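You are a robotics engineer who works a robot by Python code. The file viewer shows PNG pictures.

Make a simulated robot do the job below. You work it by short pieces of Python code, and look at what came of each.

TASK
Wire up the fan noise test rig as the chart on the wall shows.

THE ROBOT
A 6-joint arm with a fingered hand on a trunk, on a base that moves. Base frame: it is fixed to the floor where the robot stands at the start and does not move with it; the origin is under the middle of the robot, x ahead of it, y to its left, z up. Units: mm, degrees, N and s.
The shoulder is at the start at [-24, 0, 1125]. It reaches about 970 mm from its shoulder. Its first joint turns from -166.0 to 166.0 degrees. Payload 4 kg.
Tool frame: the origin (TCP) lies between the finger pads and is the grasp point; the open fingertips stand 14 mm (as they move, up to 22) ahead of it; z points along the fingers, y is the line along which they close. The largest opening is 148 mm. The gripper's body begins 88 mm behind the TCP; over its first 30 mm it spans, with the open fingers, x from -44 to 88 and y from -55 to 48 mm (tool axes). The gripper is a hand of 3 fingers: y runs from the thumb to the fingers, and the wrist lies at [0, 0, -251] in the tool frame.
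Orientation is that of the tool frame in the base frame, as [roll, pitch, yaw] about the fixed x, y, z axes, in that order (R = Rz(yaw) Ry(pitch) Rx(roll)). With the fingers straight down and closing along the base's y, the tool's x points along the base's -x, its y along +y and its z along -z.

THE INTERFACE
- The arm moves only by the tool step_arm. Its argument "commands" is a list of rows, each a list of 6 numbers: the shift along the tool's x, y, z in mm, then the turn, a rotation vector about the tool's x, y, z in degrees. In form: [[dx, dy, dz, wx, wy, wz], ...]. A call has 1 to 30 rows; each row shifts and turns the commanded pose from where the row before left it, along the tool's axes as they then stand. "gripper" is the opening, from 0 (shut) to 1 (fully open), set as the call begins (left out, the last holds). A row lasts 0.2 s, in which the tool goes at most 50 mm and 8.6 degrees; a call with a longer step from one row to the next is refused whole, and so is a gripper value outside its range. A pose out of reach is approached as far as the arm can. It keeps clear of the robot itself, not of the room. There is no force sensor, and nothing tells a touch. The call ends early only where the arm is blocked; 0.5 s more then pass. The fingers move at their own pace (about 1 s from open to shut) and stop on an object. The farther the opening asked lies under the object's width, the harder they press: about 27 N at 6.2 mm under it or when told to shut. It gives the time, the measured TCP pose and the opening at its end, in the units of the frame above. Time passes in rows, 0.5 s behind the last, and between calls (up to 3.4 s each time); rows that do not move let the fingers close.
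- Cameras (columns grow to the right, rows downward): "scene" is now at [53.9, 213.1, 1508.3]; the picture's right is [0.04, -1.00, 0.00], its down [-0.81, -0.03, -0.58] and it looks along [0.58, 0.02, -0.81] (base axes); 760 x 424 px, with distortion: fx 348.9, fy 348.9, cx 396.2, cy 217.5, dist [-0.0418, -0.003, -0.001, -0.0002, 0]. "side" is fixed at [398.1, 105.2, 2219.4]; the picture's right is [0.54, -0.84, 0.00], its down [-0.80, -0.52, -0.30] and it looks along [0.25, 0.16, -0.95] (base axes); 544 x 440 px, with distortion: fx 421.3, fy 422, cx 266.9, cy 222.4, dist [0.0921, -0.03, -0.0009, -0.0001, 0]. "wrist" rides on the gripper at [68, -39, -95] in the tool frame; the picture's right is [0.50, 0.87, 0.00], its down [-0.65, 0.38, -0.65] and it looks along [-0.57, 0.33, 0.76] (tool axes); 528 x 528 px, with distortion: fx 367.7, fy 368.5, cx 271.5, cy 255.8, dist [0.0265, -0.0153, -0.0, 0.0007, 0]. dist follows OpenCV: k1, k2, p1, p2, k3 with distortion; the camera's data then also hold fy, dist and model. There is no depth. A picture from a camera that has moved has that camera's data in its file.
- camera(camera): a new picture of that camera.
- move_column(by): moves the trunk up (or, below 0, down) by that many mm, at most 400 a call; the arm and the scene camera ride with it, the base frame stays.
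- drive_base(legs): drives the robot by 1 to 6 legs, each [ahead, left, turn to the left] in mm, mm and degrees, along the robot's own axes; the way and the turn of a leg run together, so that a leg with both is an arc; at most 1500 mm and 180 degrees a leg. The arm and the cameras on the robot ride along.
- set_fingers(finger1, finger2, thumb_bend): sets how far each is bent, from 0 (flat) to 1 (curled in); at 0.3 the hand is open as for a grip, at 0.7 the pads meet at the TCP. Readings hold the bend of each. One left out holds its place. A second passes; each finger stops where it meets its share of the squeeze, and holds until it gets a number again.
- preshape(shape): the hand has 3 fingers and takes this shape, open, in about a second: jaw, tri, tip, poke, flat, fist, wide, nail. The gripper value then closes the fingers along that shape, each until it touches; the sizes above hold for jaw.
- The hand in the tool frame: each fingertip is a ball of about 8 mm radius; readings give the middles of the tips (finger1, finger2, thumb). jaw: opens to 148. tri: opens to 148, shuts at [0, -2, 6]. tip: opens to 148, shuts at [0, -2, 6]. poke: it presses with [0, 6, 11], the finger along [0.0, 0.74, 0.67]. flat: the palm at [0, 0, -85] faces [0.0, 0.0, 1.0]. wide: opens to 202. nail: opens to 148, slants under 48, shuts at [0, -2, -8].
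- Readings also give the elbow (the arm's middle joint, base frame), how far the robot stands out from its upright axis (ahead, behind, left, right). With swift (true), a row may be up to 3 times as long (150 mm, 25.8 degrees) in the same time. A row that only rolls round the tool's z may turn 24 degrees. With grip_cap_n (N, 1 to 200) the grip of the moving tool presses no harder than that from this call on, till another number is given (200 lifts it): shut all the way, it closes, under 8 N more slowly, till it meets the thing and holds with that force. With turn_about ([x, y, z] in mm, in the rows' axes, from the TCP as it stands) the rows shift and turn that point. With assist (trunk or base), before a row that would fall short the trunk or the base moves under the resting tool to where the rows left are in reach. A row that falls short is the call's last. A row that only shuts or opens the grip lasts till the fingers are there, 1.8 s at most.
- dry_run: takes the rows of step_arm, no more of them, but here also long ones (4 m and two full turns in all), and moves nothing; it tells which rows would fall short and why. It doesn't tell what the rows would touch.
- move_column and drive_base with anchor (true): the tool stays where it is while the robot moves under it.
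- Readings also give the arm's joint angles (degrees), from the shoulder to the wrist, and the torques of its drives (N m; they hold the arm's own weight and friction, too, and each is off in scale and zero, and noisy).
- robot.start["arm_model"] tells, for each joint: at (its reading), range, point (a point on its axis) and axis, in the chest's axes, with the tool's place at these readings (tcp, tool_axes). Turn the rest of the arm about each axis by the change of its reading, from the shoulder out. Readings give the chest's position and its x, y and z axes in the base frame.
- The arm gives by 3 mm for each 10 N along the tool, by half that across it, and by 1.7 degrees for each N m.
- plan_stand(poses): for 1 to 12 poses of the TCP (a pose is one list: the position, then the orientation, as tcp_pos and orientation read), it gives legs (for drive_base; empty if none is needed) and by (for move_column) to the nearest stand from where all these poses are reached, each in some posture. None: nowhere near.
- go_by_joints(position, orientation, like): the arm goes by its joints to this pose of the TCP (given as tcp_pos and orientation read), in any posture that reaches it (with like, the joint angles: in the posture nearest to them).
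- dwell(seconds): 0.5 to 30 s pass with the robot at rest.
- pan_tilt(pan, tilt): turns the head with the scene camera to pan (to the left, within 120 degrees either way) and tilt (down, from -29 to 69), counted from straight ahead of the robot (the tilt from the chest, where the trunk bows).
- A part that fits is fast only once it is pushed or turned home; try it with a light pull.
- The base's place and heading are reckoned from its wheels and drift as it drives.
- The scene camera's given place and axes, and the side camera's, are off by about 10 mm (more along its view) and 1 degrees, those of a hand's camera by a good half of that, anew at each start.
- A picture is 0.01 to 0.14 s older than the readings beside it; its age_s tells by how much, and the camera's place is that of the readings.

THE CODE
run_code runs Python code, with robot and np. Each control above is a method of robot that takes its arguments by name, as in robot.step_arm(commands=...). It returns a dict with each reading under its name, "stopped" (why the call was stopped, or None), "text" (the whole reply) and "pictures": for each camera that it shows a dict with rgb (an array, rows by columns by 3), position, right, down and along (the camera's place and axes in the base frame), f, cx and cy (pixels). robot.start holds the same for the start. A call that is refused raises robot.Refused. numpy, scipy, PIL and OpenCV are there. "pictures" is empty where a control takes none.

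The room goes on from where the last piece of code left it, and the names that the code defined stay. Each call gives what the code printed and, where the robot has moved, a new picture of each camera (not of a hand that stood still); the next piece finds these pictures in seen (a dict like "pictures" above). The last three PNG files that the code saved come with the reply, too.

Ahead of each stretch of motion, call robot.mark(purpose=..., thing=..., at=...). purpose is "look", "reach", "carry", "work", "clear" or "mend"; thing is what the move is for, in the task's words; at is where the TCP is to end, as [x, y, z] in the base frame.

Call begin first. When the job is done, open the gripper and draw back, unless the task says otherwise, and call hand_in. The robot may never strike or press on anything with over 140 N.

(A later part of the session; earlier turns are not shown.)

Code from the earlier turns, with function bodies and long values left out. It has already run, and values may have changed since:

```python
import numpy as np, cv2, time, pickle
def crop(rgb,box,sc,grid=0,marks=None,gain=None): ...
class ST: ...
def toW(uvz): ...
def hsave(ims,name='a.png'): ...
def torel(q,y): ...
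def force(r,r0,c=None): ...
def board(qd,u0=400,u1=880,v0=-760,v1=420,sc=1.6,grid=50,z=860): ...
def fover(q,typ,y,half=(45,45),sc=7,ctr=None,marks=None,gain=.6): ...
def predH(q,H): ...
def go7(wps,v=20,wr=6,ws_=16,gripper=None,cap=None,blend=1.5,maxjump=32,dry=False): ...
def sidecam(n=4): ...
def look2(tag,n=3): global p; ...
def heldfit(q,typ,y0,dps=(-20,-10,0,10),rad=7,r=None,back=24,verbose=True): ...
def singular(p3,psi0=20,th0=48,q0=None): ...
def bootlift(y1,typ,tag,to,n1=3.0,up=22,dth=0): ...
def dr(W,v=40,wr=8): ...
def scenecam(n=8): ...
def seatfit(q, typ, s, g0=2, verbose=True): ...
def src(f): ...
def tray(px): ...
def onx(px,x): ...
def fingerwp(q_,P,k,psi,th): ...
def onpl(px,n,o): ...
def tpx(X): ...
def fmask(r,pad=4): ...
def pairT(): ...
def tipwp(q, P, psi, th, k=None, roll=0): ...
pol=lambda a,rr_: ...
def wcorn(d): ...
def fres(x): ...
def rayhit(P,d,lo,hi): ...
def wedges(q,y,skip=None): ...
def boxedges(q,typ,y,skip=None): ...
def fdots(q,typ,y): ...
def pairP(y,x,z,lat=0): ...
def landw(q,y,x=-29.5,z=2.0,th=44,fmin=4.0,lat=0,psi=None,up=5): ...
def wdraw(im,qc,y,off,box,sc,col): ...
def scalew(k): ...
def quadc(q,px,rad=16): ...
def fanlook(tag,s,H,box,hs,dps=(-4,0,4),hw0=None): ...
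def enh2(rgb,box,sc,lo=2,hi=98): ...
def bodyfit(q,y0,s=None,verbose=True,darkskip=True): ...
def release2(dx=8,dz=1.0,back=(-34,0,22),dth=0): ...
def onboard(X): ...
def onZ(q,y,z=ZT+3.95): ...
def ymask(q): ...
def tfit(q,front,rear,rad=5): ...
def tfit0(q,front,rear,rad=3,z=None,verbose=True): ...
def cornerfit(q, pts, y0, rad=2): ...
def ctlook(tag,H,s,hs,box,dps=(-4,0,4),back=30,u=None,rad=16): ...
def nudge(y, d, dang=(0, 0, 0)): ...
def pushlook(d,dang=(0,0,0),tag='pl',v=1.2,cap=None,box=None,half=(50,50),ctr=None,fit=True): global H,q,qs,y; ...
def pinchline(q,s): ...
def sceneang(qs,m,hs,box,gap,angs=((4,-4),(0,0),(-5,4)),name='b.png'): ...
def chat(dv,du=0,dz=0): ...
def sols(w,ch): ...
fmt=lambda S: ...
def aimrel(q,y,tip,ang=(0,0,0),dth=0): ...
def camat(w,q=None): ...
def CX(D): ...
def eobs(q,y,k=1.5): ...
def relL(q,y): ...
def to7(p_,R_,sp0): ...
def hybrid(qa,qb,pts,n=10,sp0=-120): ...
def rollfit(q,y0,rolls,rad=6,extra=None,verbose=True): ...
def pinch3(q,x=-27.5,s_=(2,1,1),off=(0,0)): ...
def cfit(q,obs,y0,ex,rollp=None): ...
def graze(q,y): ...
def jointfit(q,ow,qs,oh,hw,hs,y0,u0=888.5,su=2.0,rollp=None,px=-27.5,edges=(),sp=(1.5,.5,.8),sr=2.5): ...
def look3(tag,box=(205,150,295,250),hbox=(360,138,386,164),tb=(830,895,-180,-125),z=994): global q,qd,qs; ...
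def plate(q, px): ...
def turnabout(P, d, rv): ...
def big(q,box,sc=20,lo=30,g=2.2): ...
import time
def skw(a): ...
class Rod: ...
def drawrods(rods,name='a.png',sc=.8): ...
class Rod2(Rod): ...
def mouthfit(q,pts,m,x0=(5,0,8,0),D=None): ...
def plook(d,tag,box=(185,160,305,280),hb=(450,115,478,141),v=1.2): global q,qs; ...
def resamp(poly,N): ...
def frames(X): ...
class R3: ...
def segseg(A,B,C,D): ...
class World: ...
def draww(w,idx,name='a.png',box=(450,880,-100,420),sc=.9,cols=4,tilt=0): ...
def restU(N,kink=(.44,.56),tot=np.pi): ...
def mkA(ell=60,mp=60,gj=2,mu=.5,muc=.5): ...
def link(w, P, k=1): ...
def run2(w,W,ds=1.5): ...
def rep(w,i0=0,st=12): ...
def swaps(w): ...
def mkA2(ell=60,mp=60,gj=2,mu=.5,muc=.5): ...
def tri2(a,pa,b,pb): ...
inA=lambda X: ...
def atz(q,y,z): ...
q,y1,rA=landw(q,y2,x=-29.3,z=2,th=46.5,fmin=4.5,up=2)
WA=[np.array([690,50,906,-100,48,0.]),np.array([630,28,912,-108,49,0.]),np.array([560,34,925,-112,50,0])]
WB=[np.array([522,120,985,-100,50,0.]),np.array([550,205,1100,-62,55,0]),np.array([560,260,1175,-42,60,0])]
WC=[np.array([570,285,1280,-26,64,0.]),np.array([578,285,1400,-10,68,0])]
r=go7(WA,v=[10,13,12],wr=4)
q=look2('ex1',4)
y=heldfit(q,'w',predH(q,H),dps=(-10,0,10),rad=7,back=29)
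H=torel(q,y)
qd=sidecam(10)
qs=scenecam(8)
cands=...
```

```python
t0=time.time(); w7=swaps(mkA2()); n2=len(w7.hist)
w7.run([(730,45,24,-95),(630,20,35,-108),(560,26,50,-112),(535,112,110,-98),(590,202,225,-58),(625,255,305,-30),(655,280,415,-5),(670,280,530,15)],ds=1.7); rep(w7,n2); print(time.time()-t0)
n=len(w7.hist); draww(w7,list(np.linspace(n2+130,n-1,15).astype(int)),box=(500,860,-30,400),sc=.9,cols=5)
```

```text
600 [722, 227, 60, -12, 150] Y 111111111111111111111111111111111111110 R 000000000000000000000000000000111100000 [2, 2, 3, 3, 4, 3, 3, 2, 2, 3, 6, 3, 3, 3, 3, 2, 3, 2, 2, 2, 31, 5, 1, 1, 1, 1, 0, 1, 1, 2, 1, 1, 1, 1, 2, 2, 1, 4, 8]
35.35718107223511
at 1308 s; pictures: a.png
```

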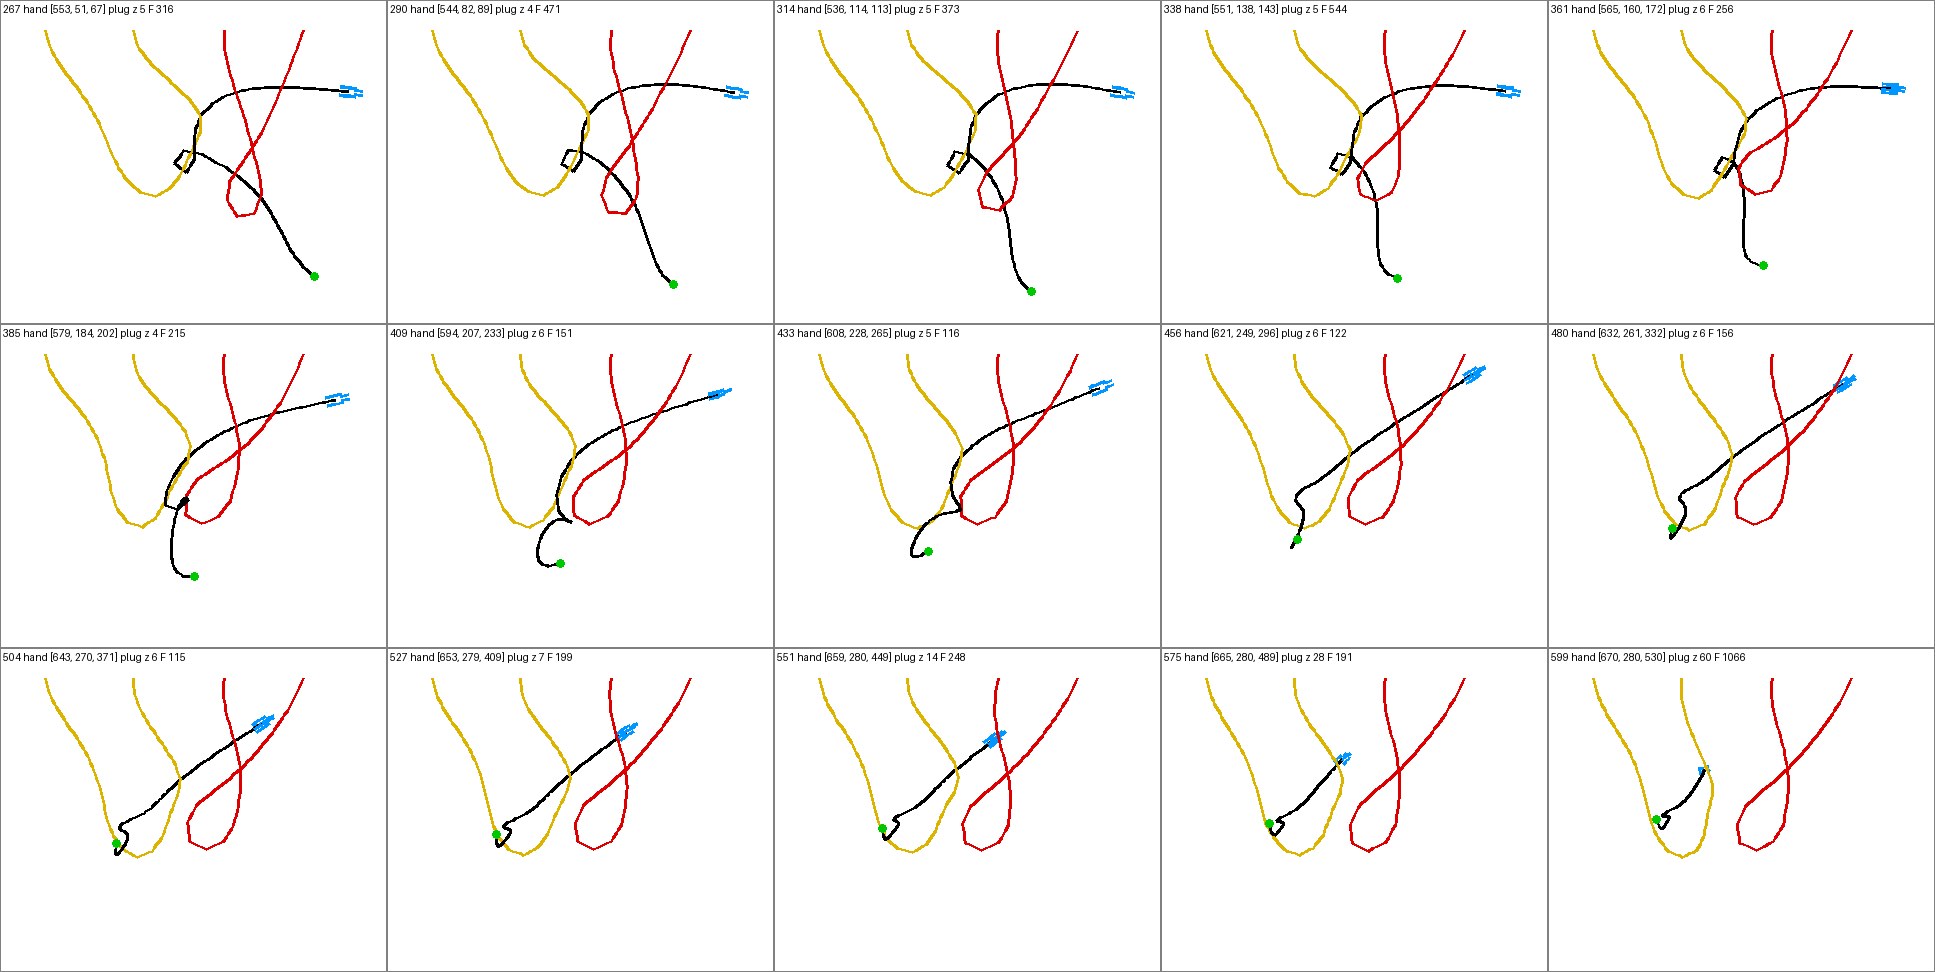

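```python
import time
qd=sidecam()
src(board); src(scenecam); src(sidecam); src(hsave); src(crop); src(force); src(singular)
qs=scenecam(3)
from PIL import Image
Image.fromarray(qs['rgb'].astype(np.uint8)).resize((1520,848),Image.LANCZOS).save('a_scene.png')
Image.fromarray(qd['rgb'].astype(np.uint8)).resize((1360,1100),Image.LANCZOS).save('a_side.png')
```

```text
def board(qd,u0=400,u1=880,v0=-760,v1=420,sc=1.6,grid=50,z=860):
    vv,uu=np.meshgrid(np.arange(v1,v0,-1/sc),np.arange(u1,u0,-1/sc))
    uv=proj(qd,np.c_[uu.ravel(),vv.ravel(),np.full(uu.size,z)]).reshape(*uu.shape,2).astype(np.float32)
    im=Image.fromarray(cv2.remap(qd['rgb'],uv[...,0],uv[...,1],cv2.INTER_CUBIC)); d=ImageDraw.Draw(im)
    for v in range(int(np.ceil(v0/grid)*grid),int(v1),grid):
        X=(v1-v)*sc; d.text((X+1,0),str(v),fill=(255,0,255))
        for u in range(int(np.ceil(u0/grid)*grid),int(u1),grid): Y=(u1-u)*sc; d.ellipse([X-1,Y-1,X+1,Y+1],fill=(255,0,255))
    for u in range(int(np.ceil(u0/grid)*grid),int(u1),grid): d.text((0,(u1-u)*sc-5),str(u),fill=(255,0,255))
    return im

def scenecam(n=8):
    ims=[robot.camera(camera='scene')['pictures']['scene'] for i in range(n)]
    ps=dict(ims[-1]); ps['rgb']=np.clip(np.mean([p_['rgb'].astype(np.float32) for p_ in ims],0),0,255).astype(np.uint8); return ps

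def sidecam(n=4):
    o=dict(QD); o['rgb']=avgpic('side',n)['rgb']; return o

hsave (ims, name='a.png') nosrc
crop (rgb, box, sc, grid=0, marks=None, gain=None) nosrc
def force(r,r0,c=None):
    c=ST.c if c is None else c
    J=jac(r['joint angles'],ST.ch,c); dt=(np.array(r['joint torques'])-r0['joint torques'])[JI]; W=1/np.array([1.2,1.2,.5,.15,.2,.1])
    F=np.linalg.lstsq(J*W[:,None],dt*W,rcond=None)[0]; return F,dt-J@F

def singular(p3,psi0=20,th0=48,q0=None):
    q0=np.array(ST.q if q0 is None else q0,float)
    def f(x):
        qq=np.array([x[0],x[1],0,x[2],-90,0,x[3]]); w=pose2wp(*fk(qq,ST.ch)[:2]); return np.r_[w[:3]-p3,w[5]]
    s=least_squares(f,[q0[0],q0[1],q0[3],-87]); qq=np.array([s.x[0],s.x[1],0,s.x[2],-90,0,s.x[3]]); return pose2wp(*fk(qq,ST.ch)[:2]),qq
at 1308 s; pictures: a_scene.png, a_side.png
```

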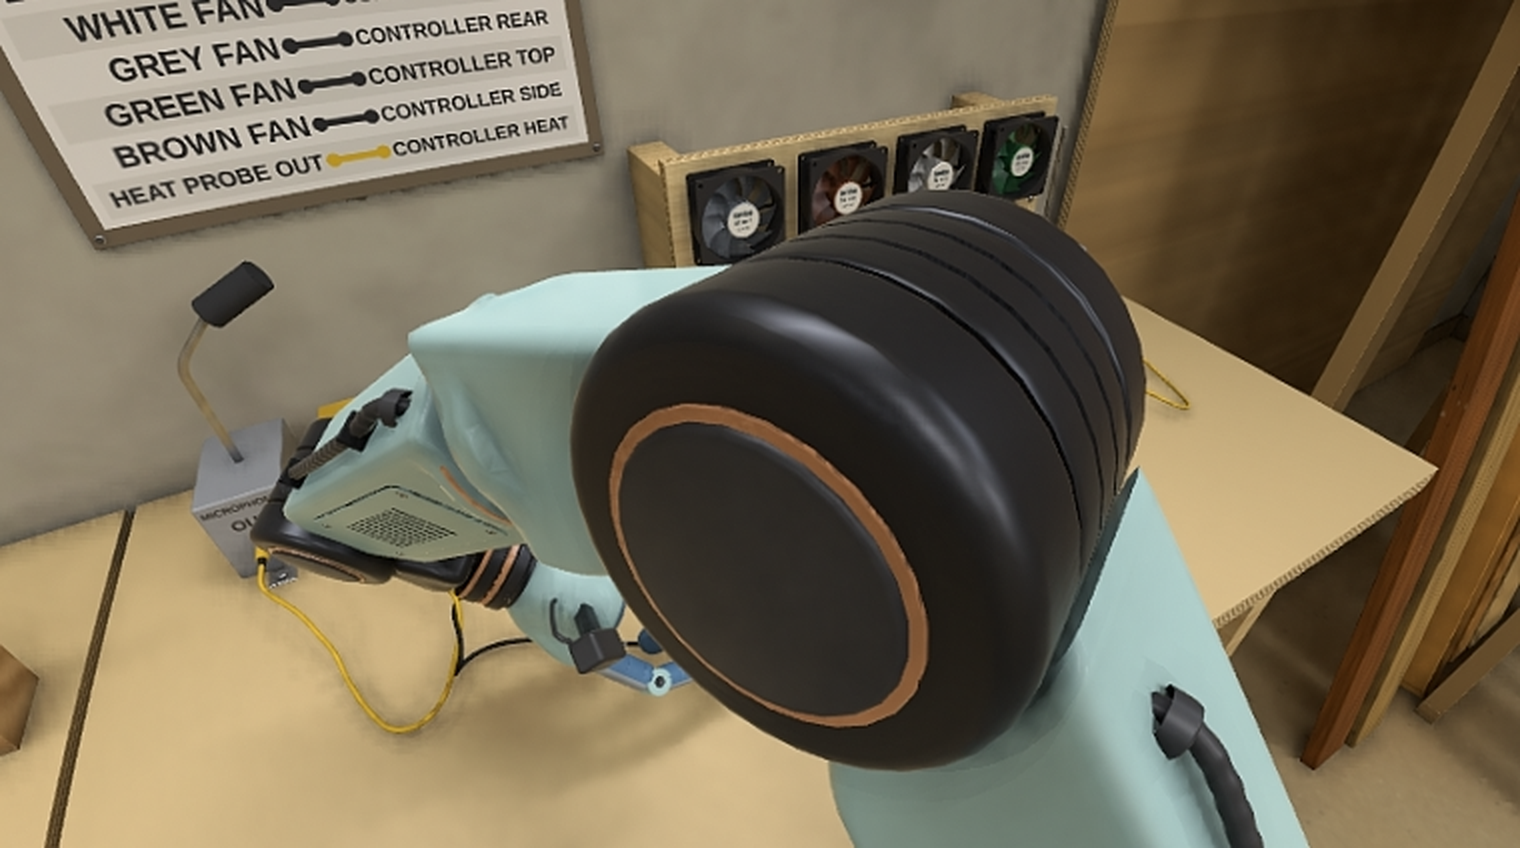

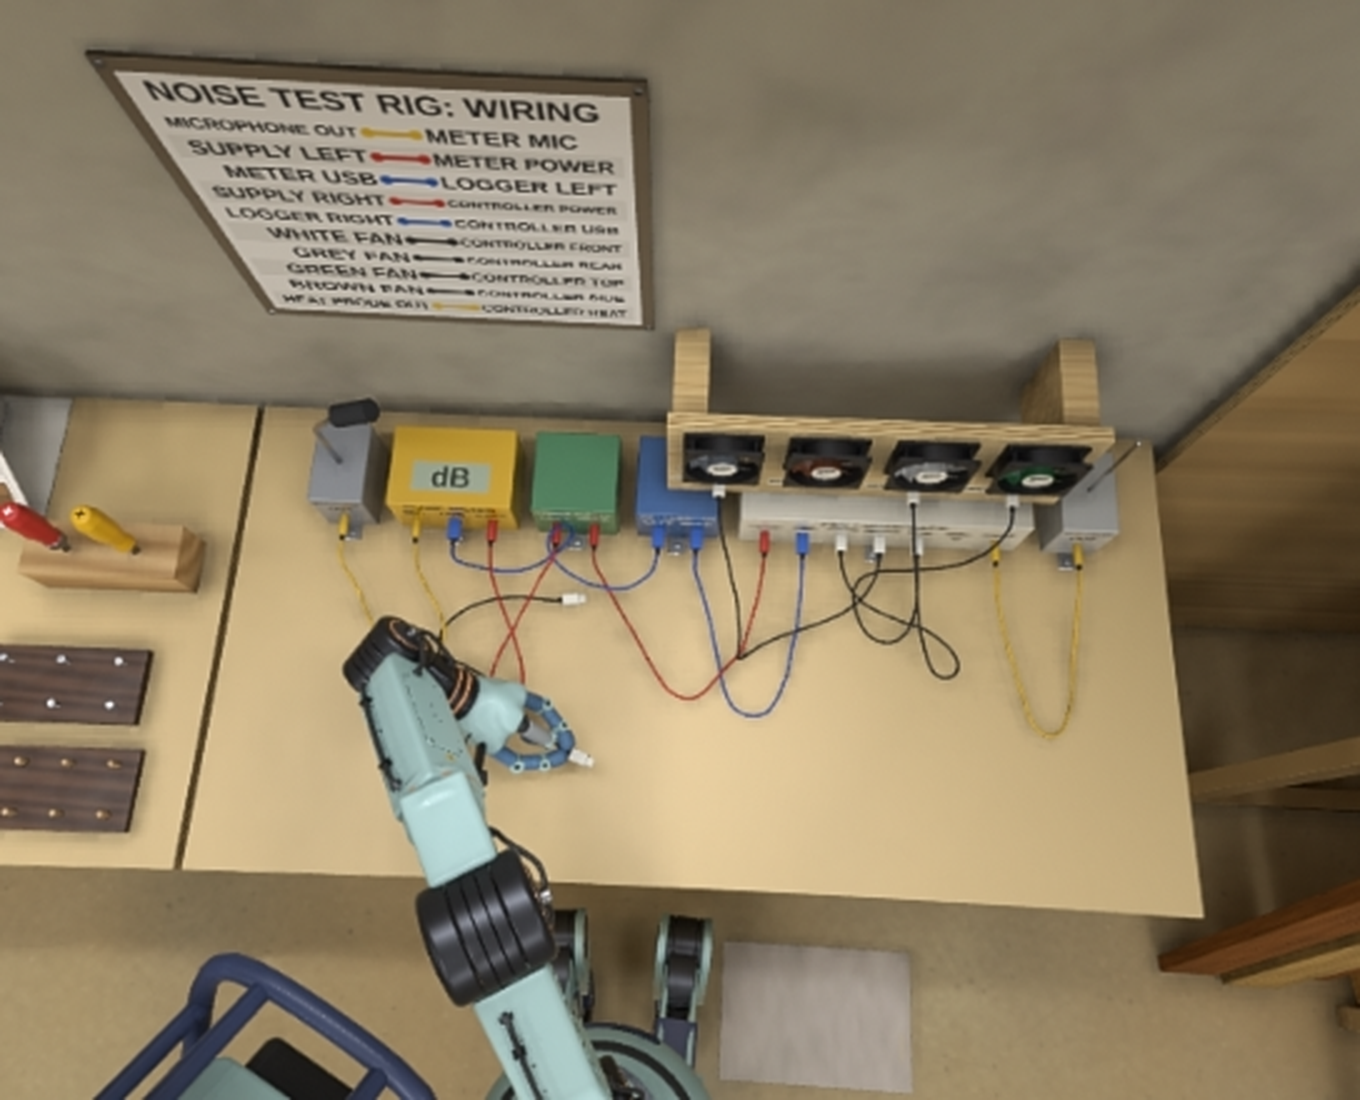

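```python
W=[(535,120,985,-98,50,0),(590,210,1100,-58,55,0),(625,260,1180,-30,60,0)]
dr(W)
robot.mark(purpose='carry',thing=ST.thing,at=[float(a) for a in toW(np.array([772,-470,926.]))])
r0=ST.r
r=go7(W,v=16,wr=4)
qd=sidecam(); qs=scenecam(3); q=look2('x1')
Image.fromarray(qs['rgb'].astype(np.uint8)).resize((1520,848),Image.LANCZOS).save('a_scene.png')
crop(qd['rgb'],(90,140,330,330),5).save('a_side.png')
```

```text
13 [0.  6.1] q1 min -64.0 every row is in reach

t 1313.1 25 rows; at [ 625.  260. 1180.  -30.   60.    0.] -120.0 err [ 1.27 -0.15 -2.1  -0.08  0.   -0.3 ] q [-63.7, 9.3, 0.0, 79.6, -71.2, 90.1, -85.1]
at 1313 s; pictures: scene, wrist, side, a_scene.png, a_side.png
```

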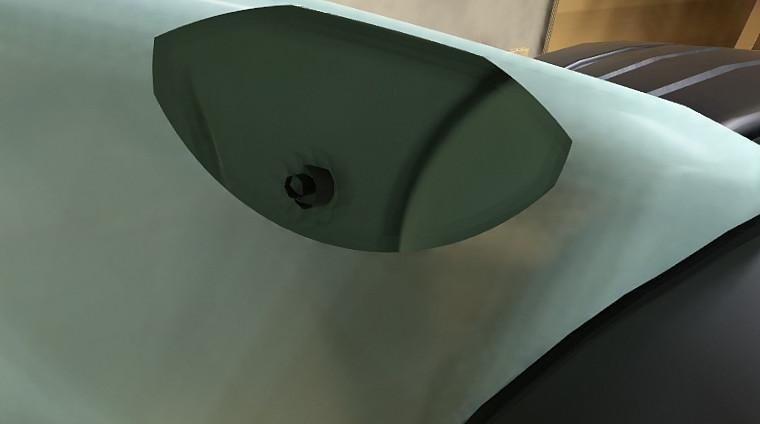

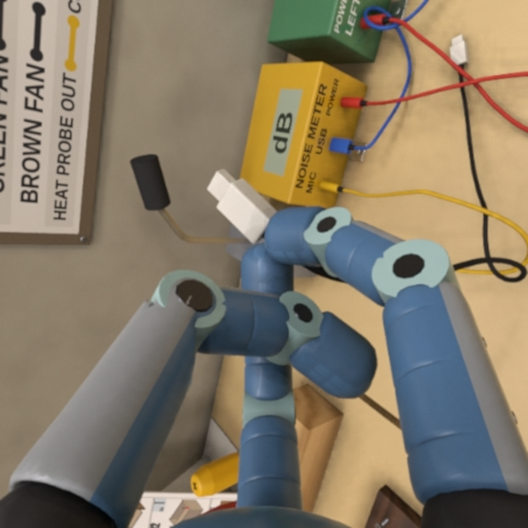

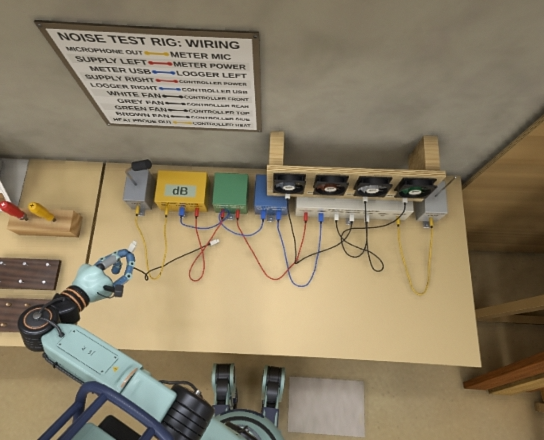

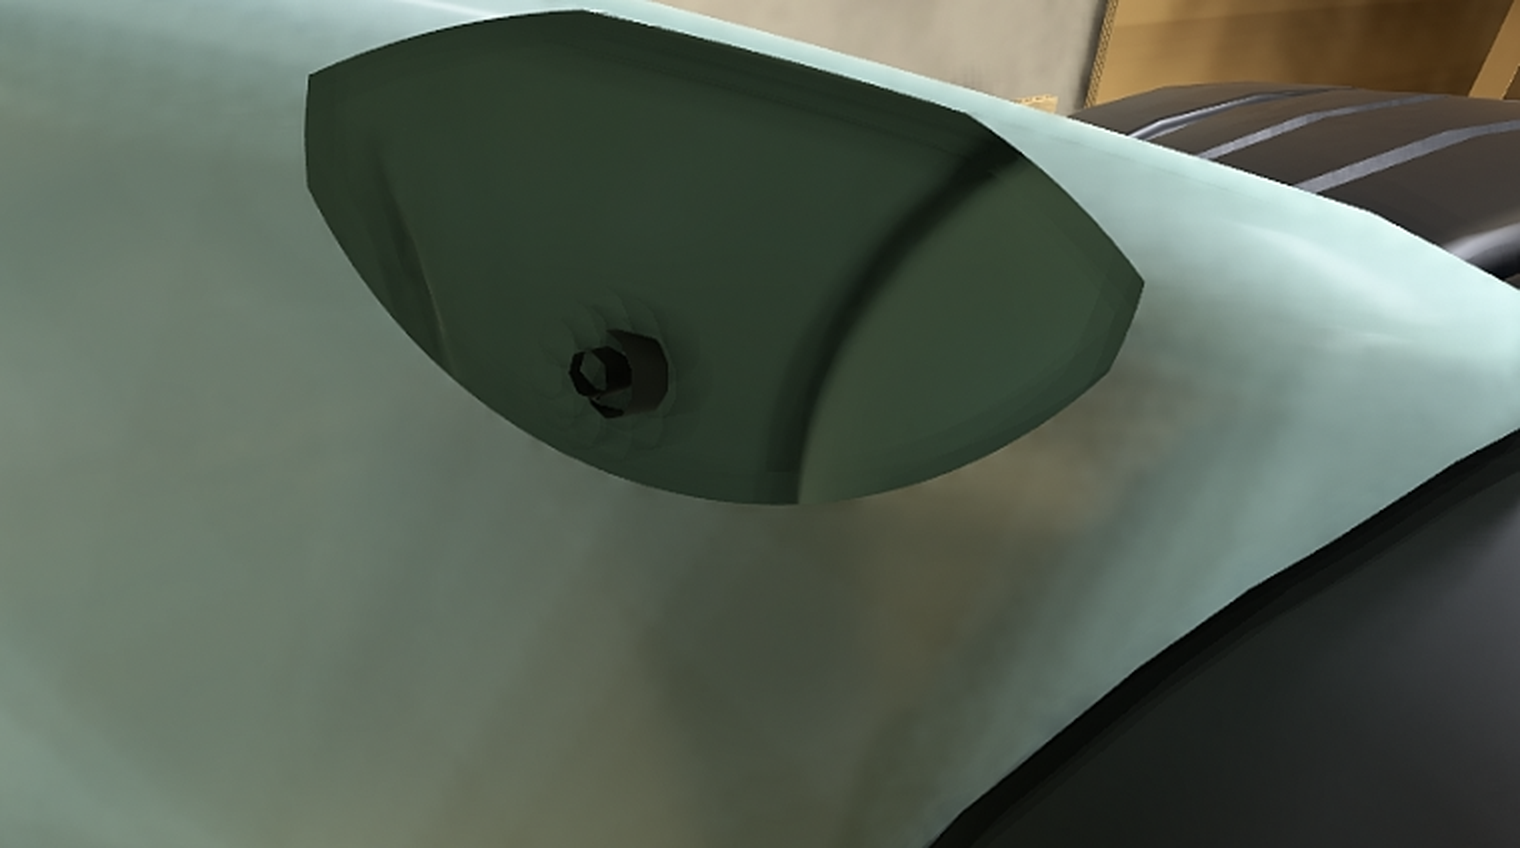

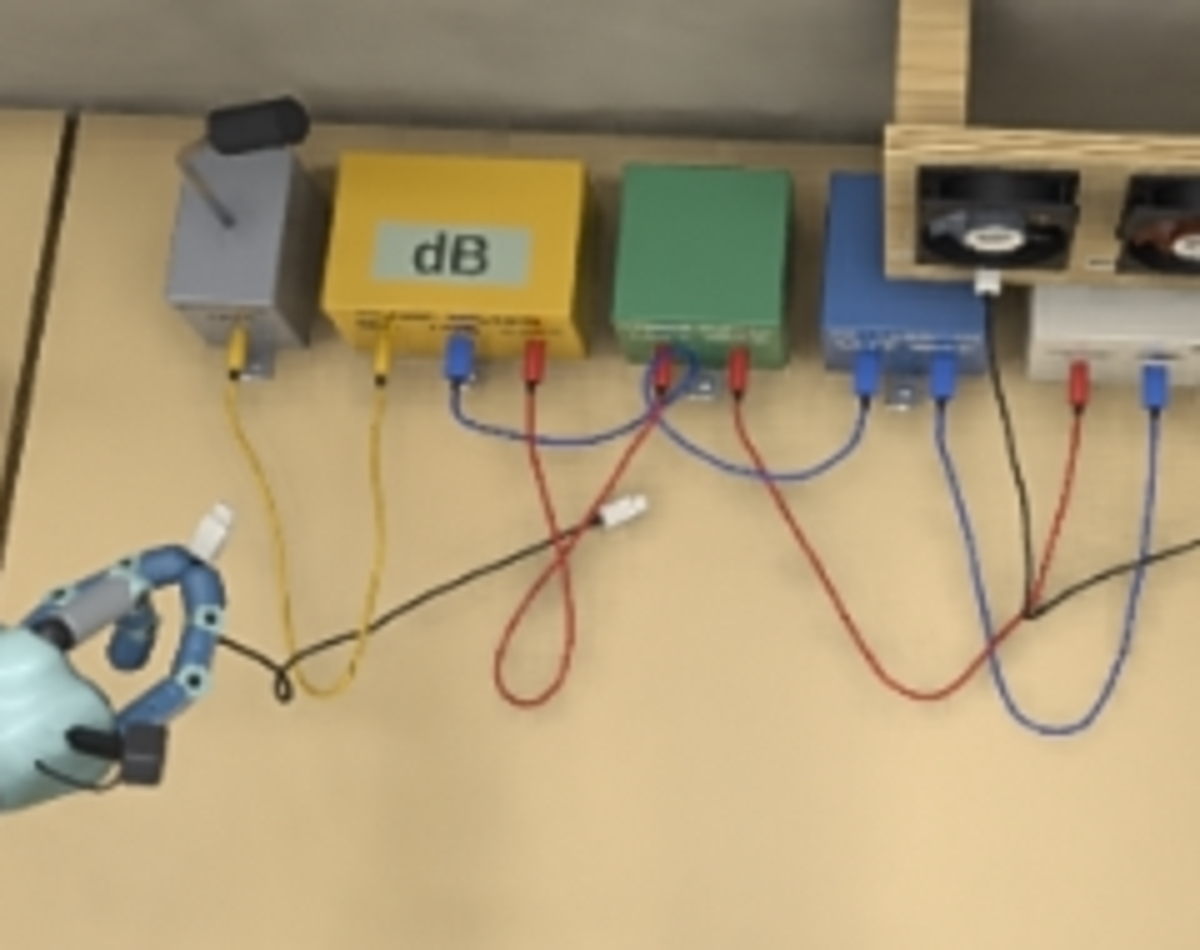

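```python
W=[(655,280,1290,-5,65,0)]
dr(W)
r=go7(W,v=14,wr=4)
qd=sidecam(); q=look2('x2')
crop(qd['rgb'],(50,140,290,330),5).save('a_side.png')
Image.fromarray(q['rgb']).resize((1056,1056),Image.LANCZOS).save('a_w.png')
```

```text
5 [0.  6.2] q1 min -64.0 every row is in reach

t 1315.6 10 rows; at [ 655.  280. 1290.   -5.   65.    0.] -120.0 err [ 0.97 -1.19 -0.01  0.02 -0.1   0.4 ] q [-62.6, 1.1, 0.0, 74.6, -70.8, 70.2, -109.4]
at 1316 s; pictures: scene, wrist, side, a_side.png, a_w.png
```

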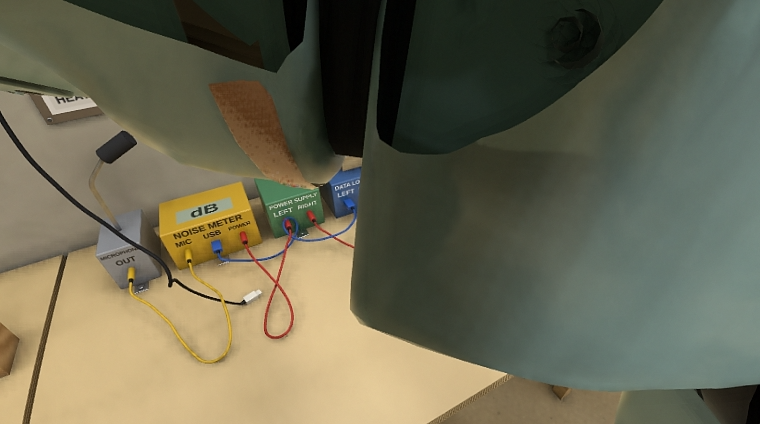

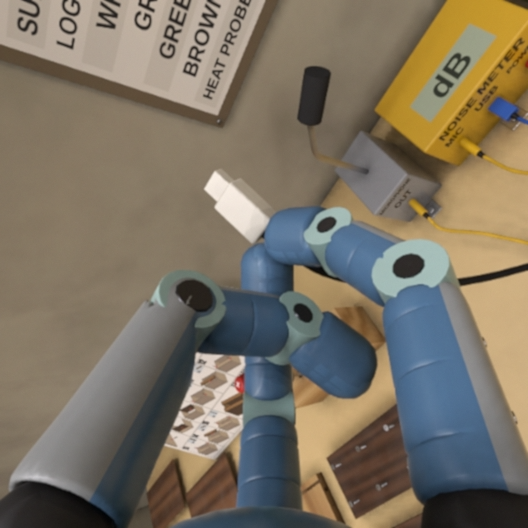

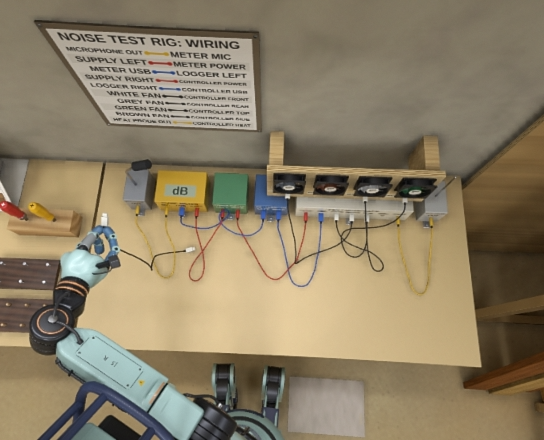

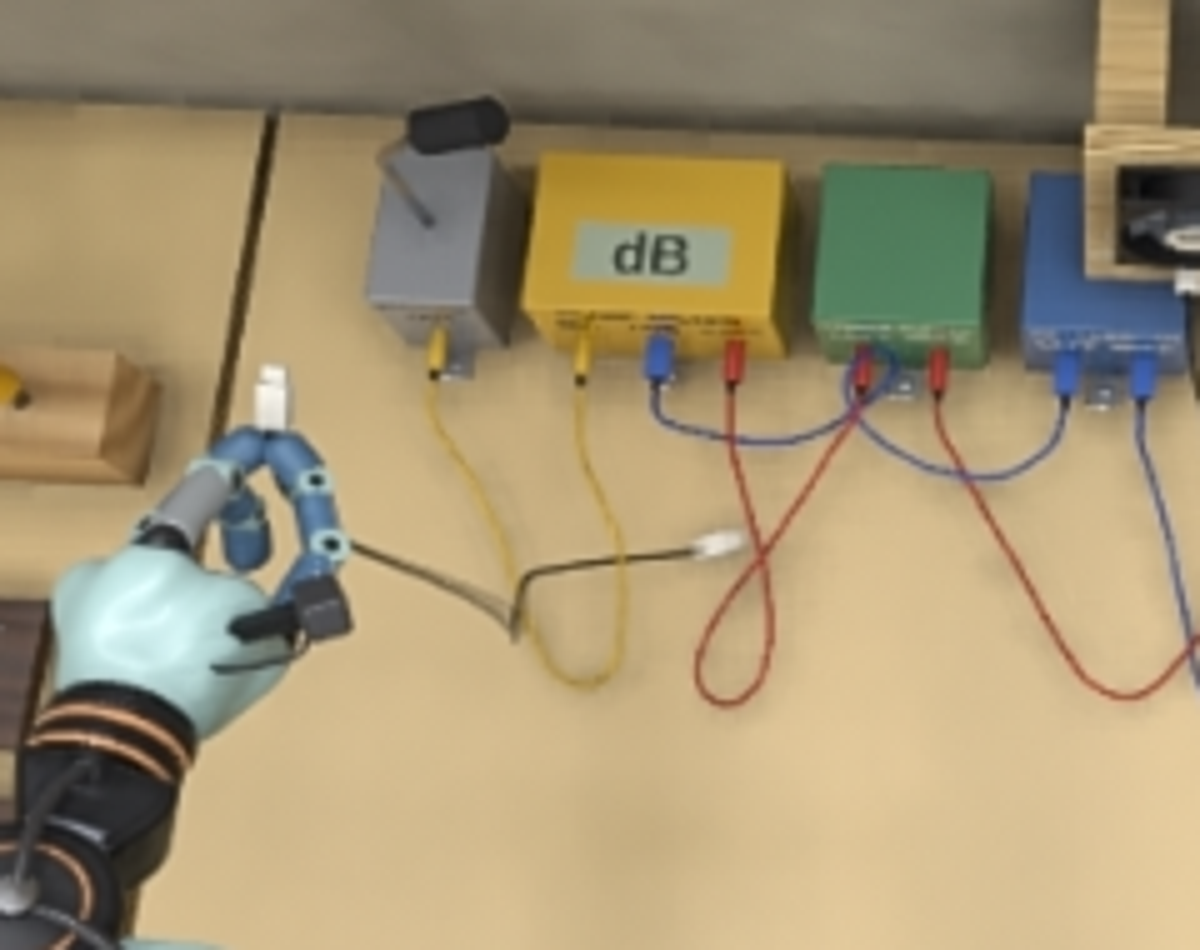

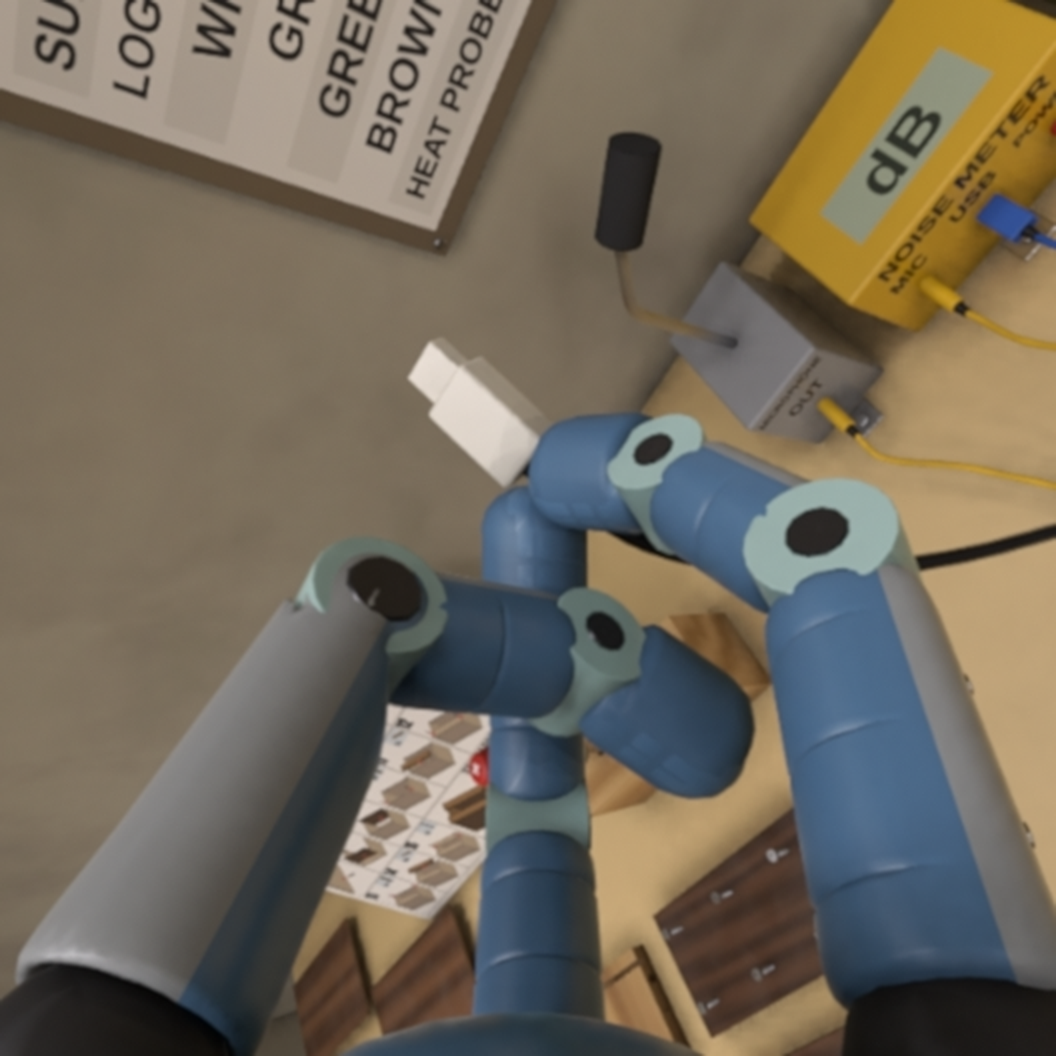

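```python
qs=scenecam(3); qd=sidecam()
crop(qs['rgb'],(60,190,330,380),5).save('a_scene.png')
crop(qd['rgb'],(50,140,290,330),5).save('a_side.png')
print(ST.r['time'])
```

```text
1315.6
at 1318 s; pictures: a_scene.png, a_side.png
```

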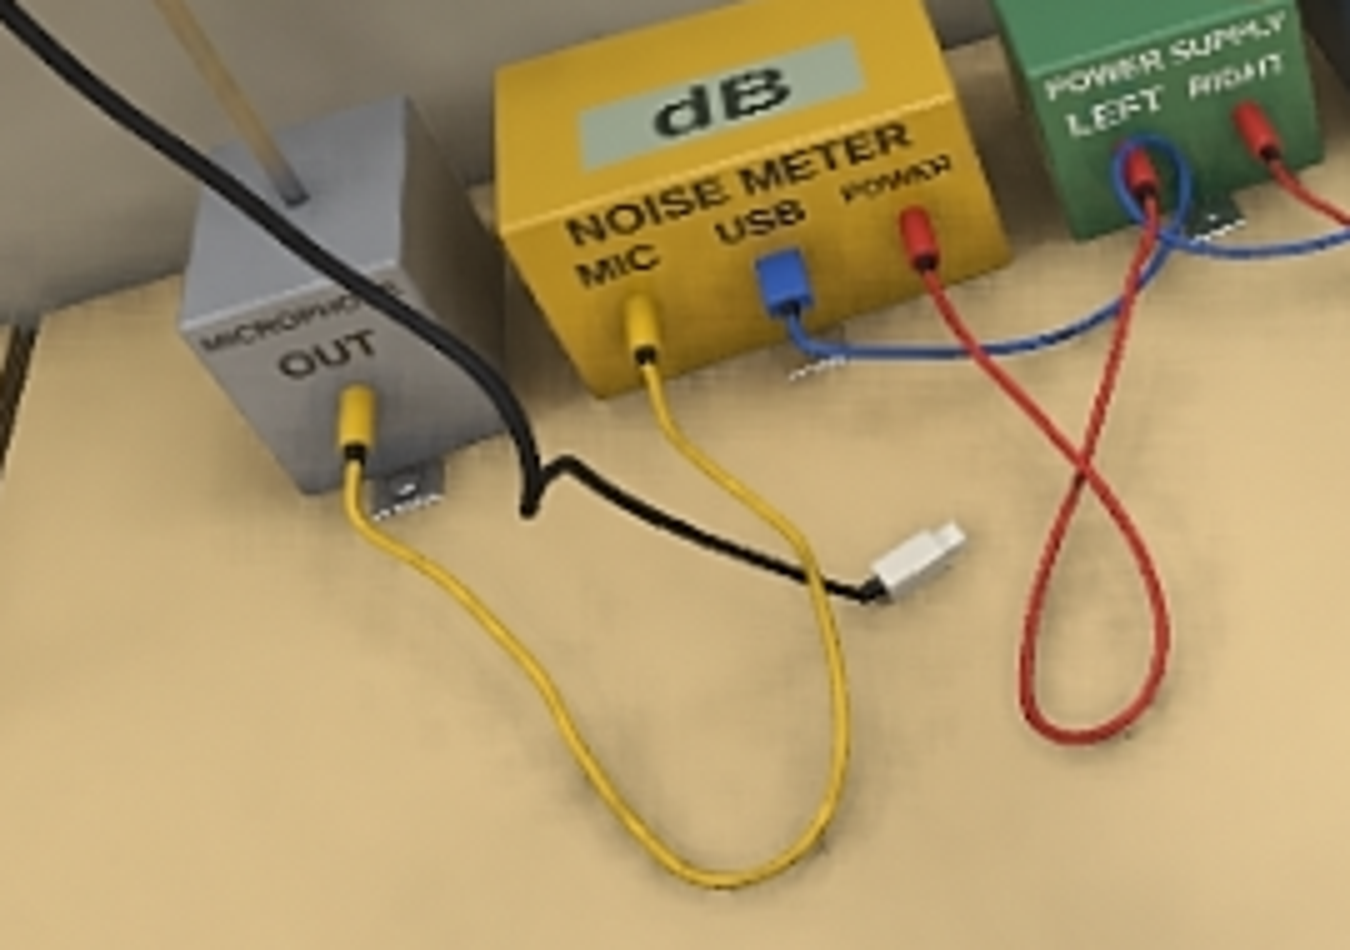

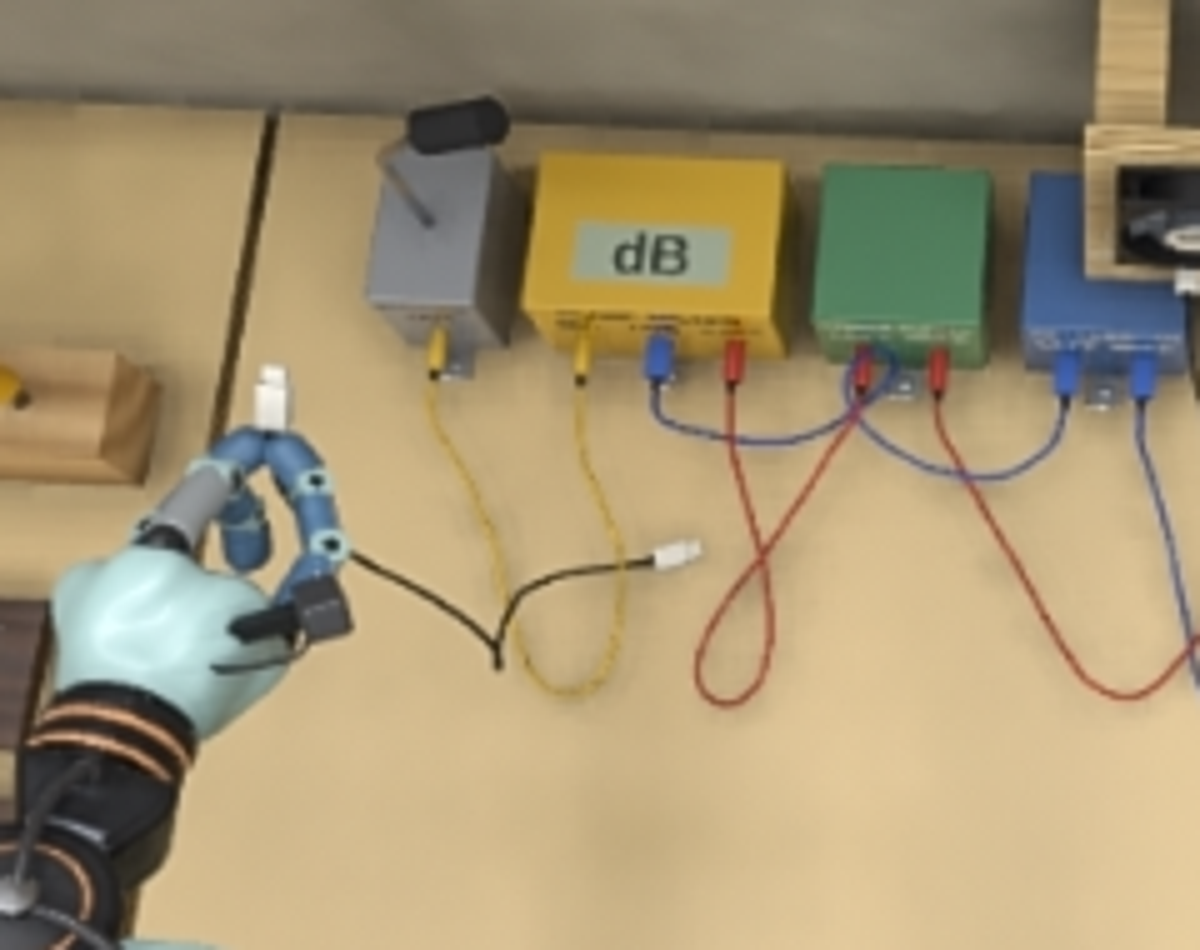

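```python
W=[(670,280,1400,15,70,0)]
dr(W)
r=go7(W,v=12,wr=4)
qs=scenecam(2); qd=sidecam(2); q=look2('x3')
crop(qs['rgb'],(0,130,330,380),4).save('a_scene.png')
crop(qd['rgb'],(40,120,280,310),5).save('a_side.png')
```

```text
4 [ 0.  10.7] q1 min -62.0 every row is in reach

t 1320.5 11 rows; at [ 670.  280. 1400.   15.   70.    0.] -120.0 err [ 0.42 -1.07  1.02 -0.08  0.1  -0.2 ] q [-56.7, -1.5, 0.0, 59.8, -52.0, 55.7, -141.1]
at 1321 s; pictures: scene, wrist, side, a_scene.png, a_side.png
```

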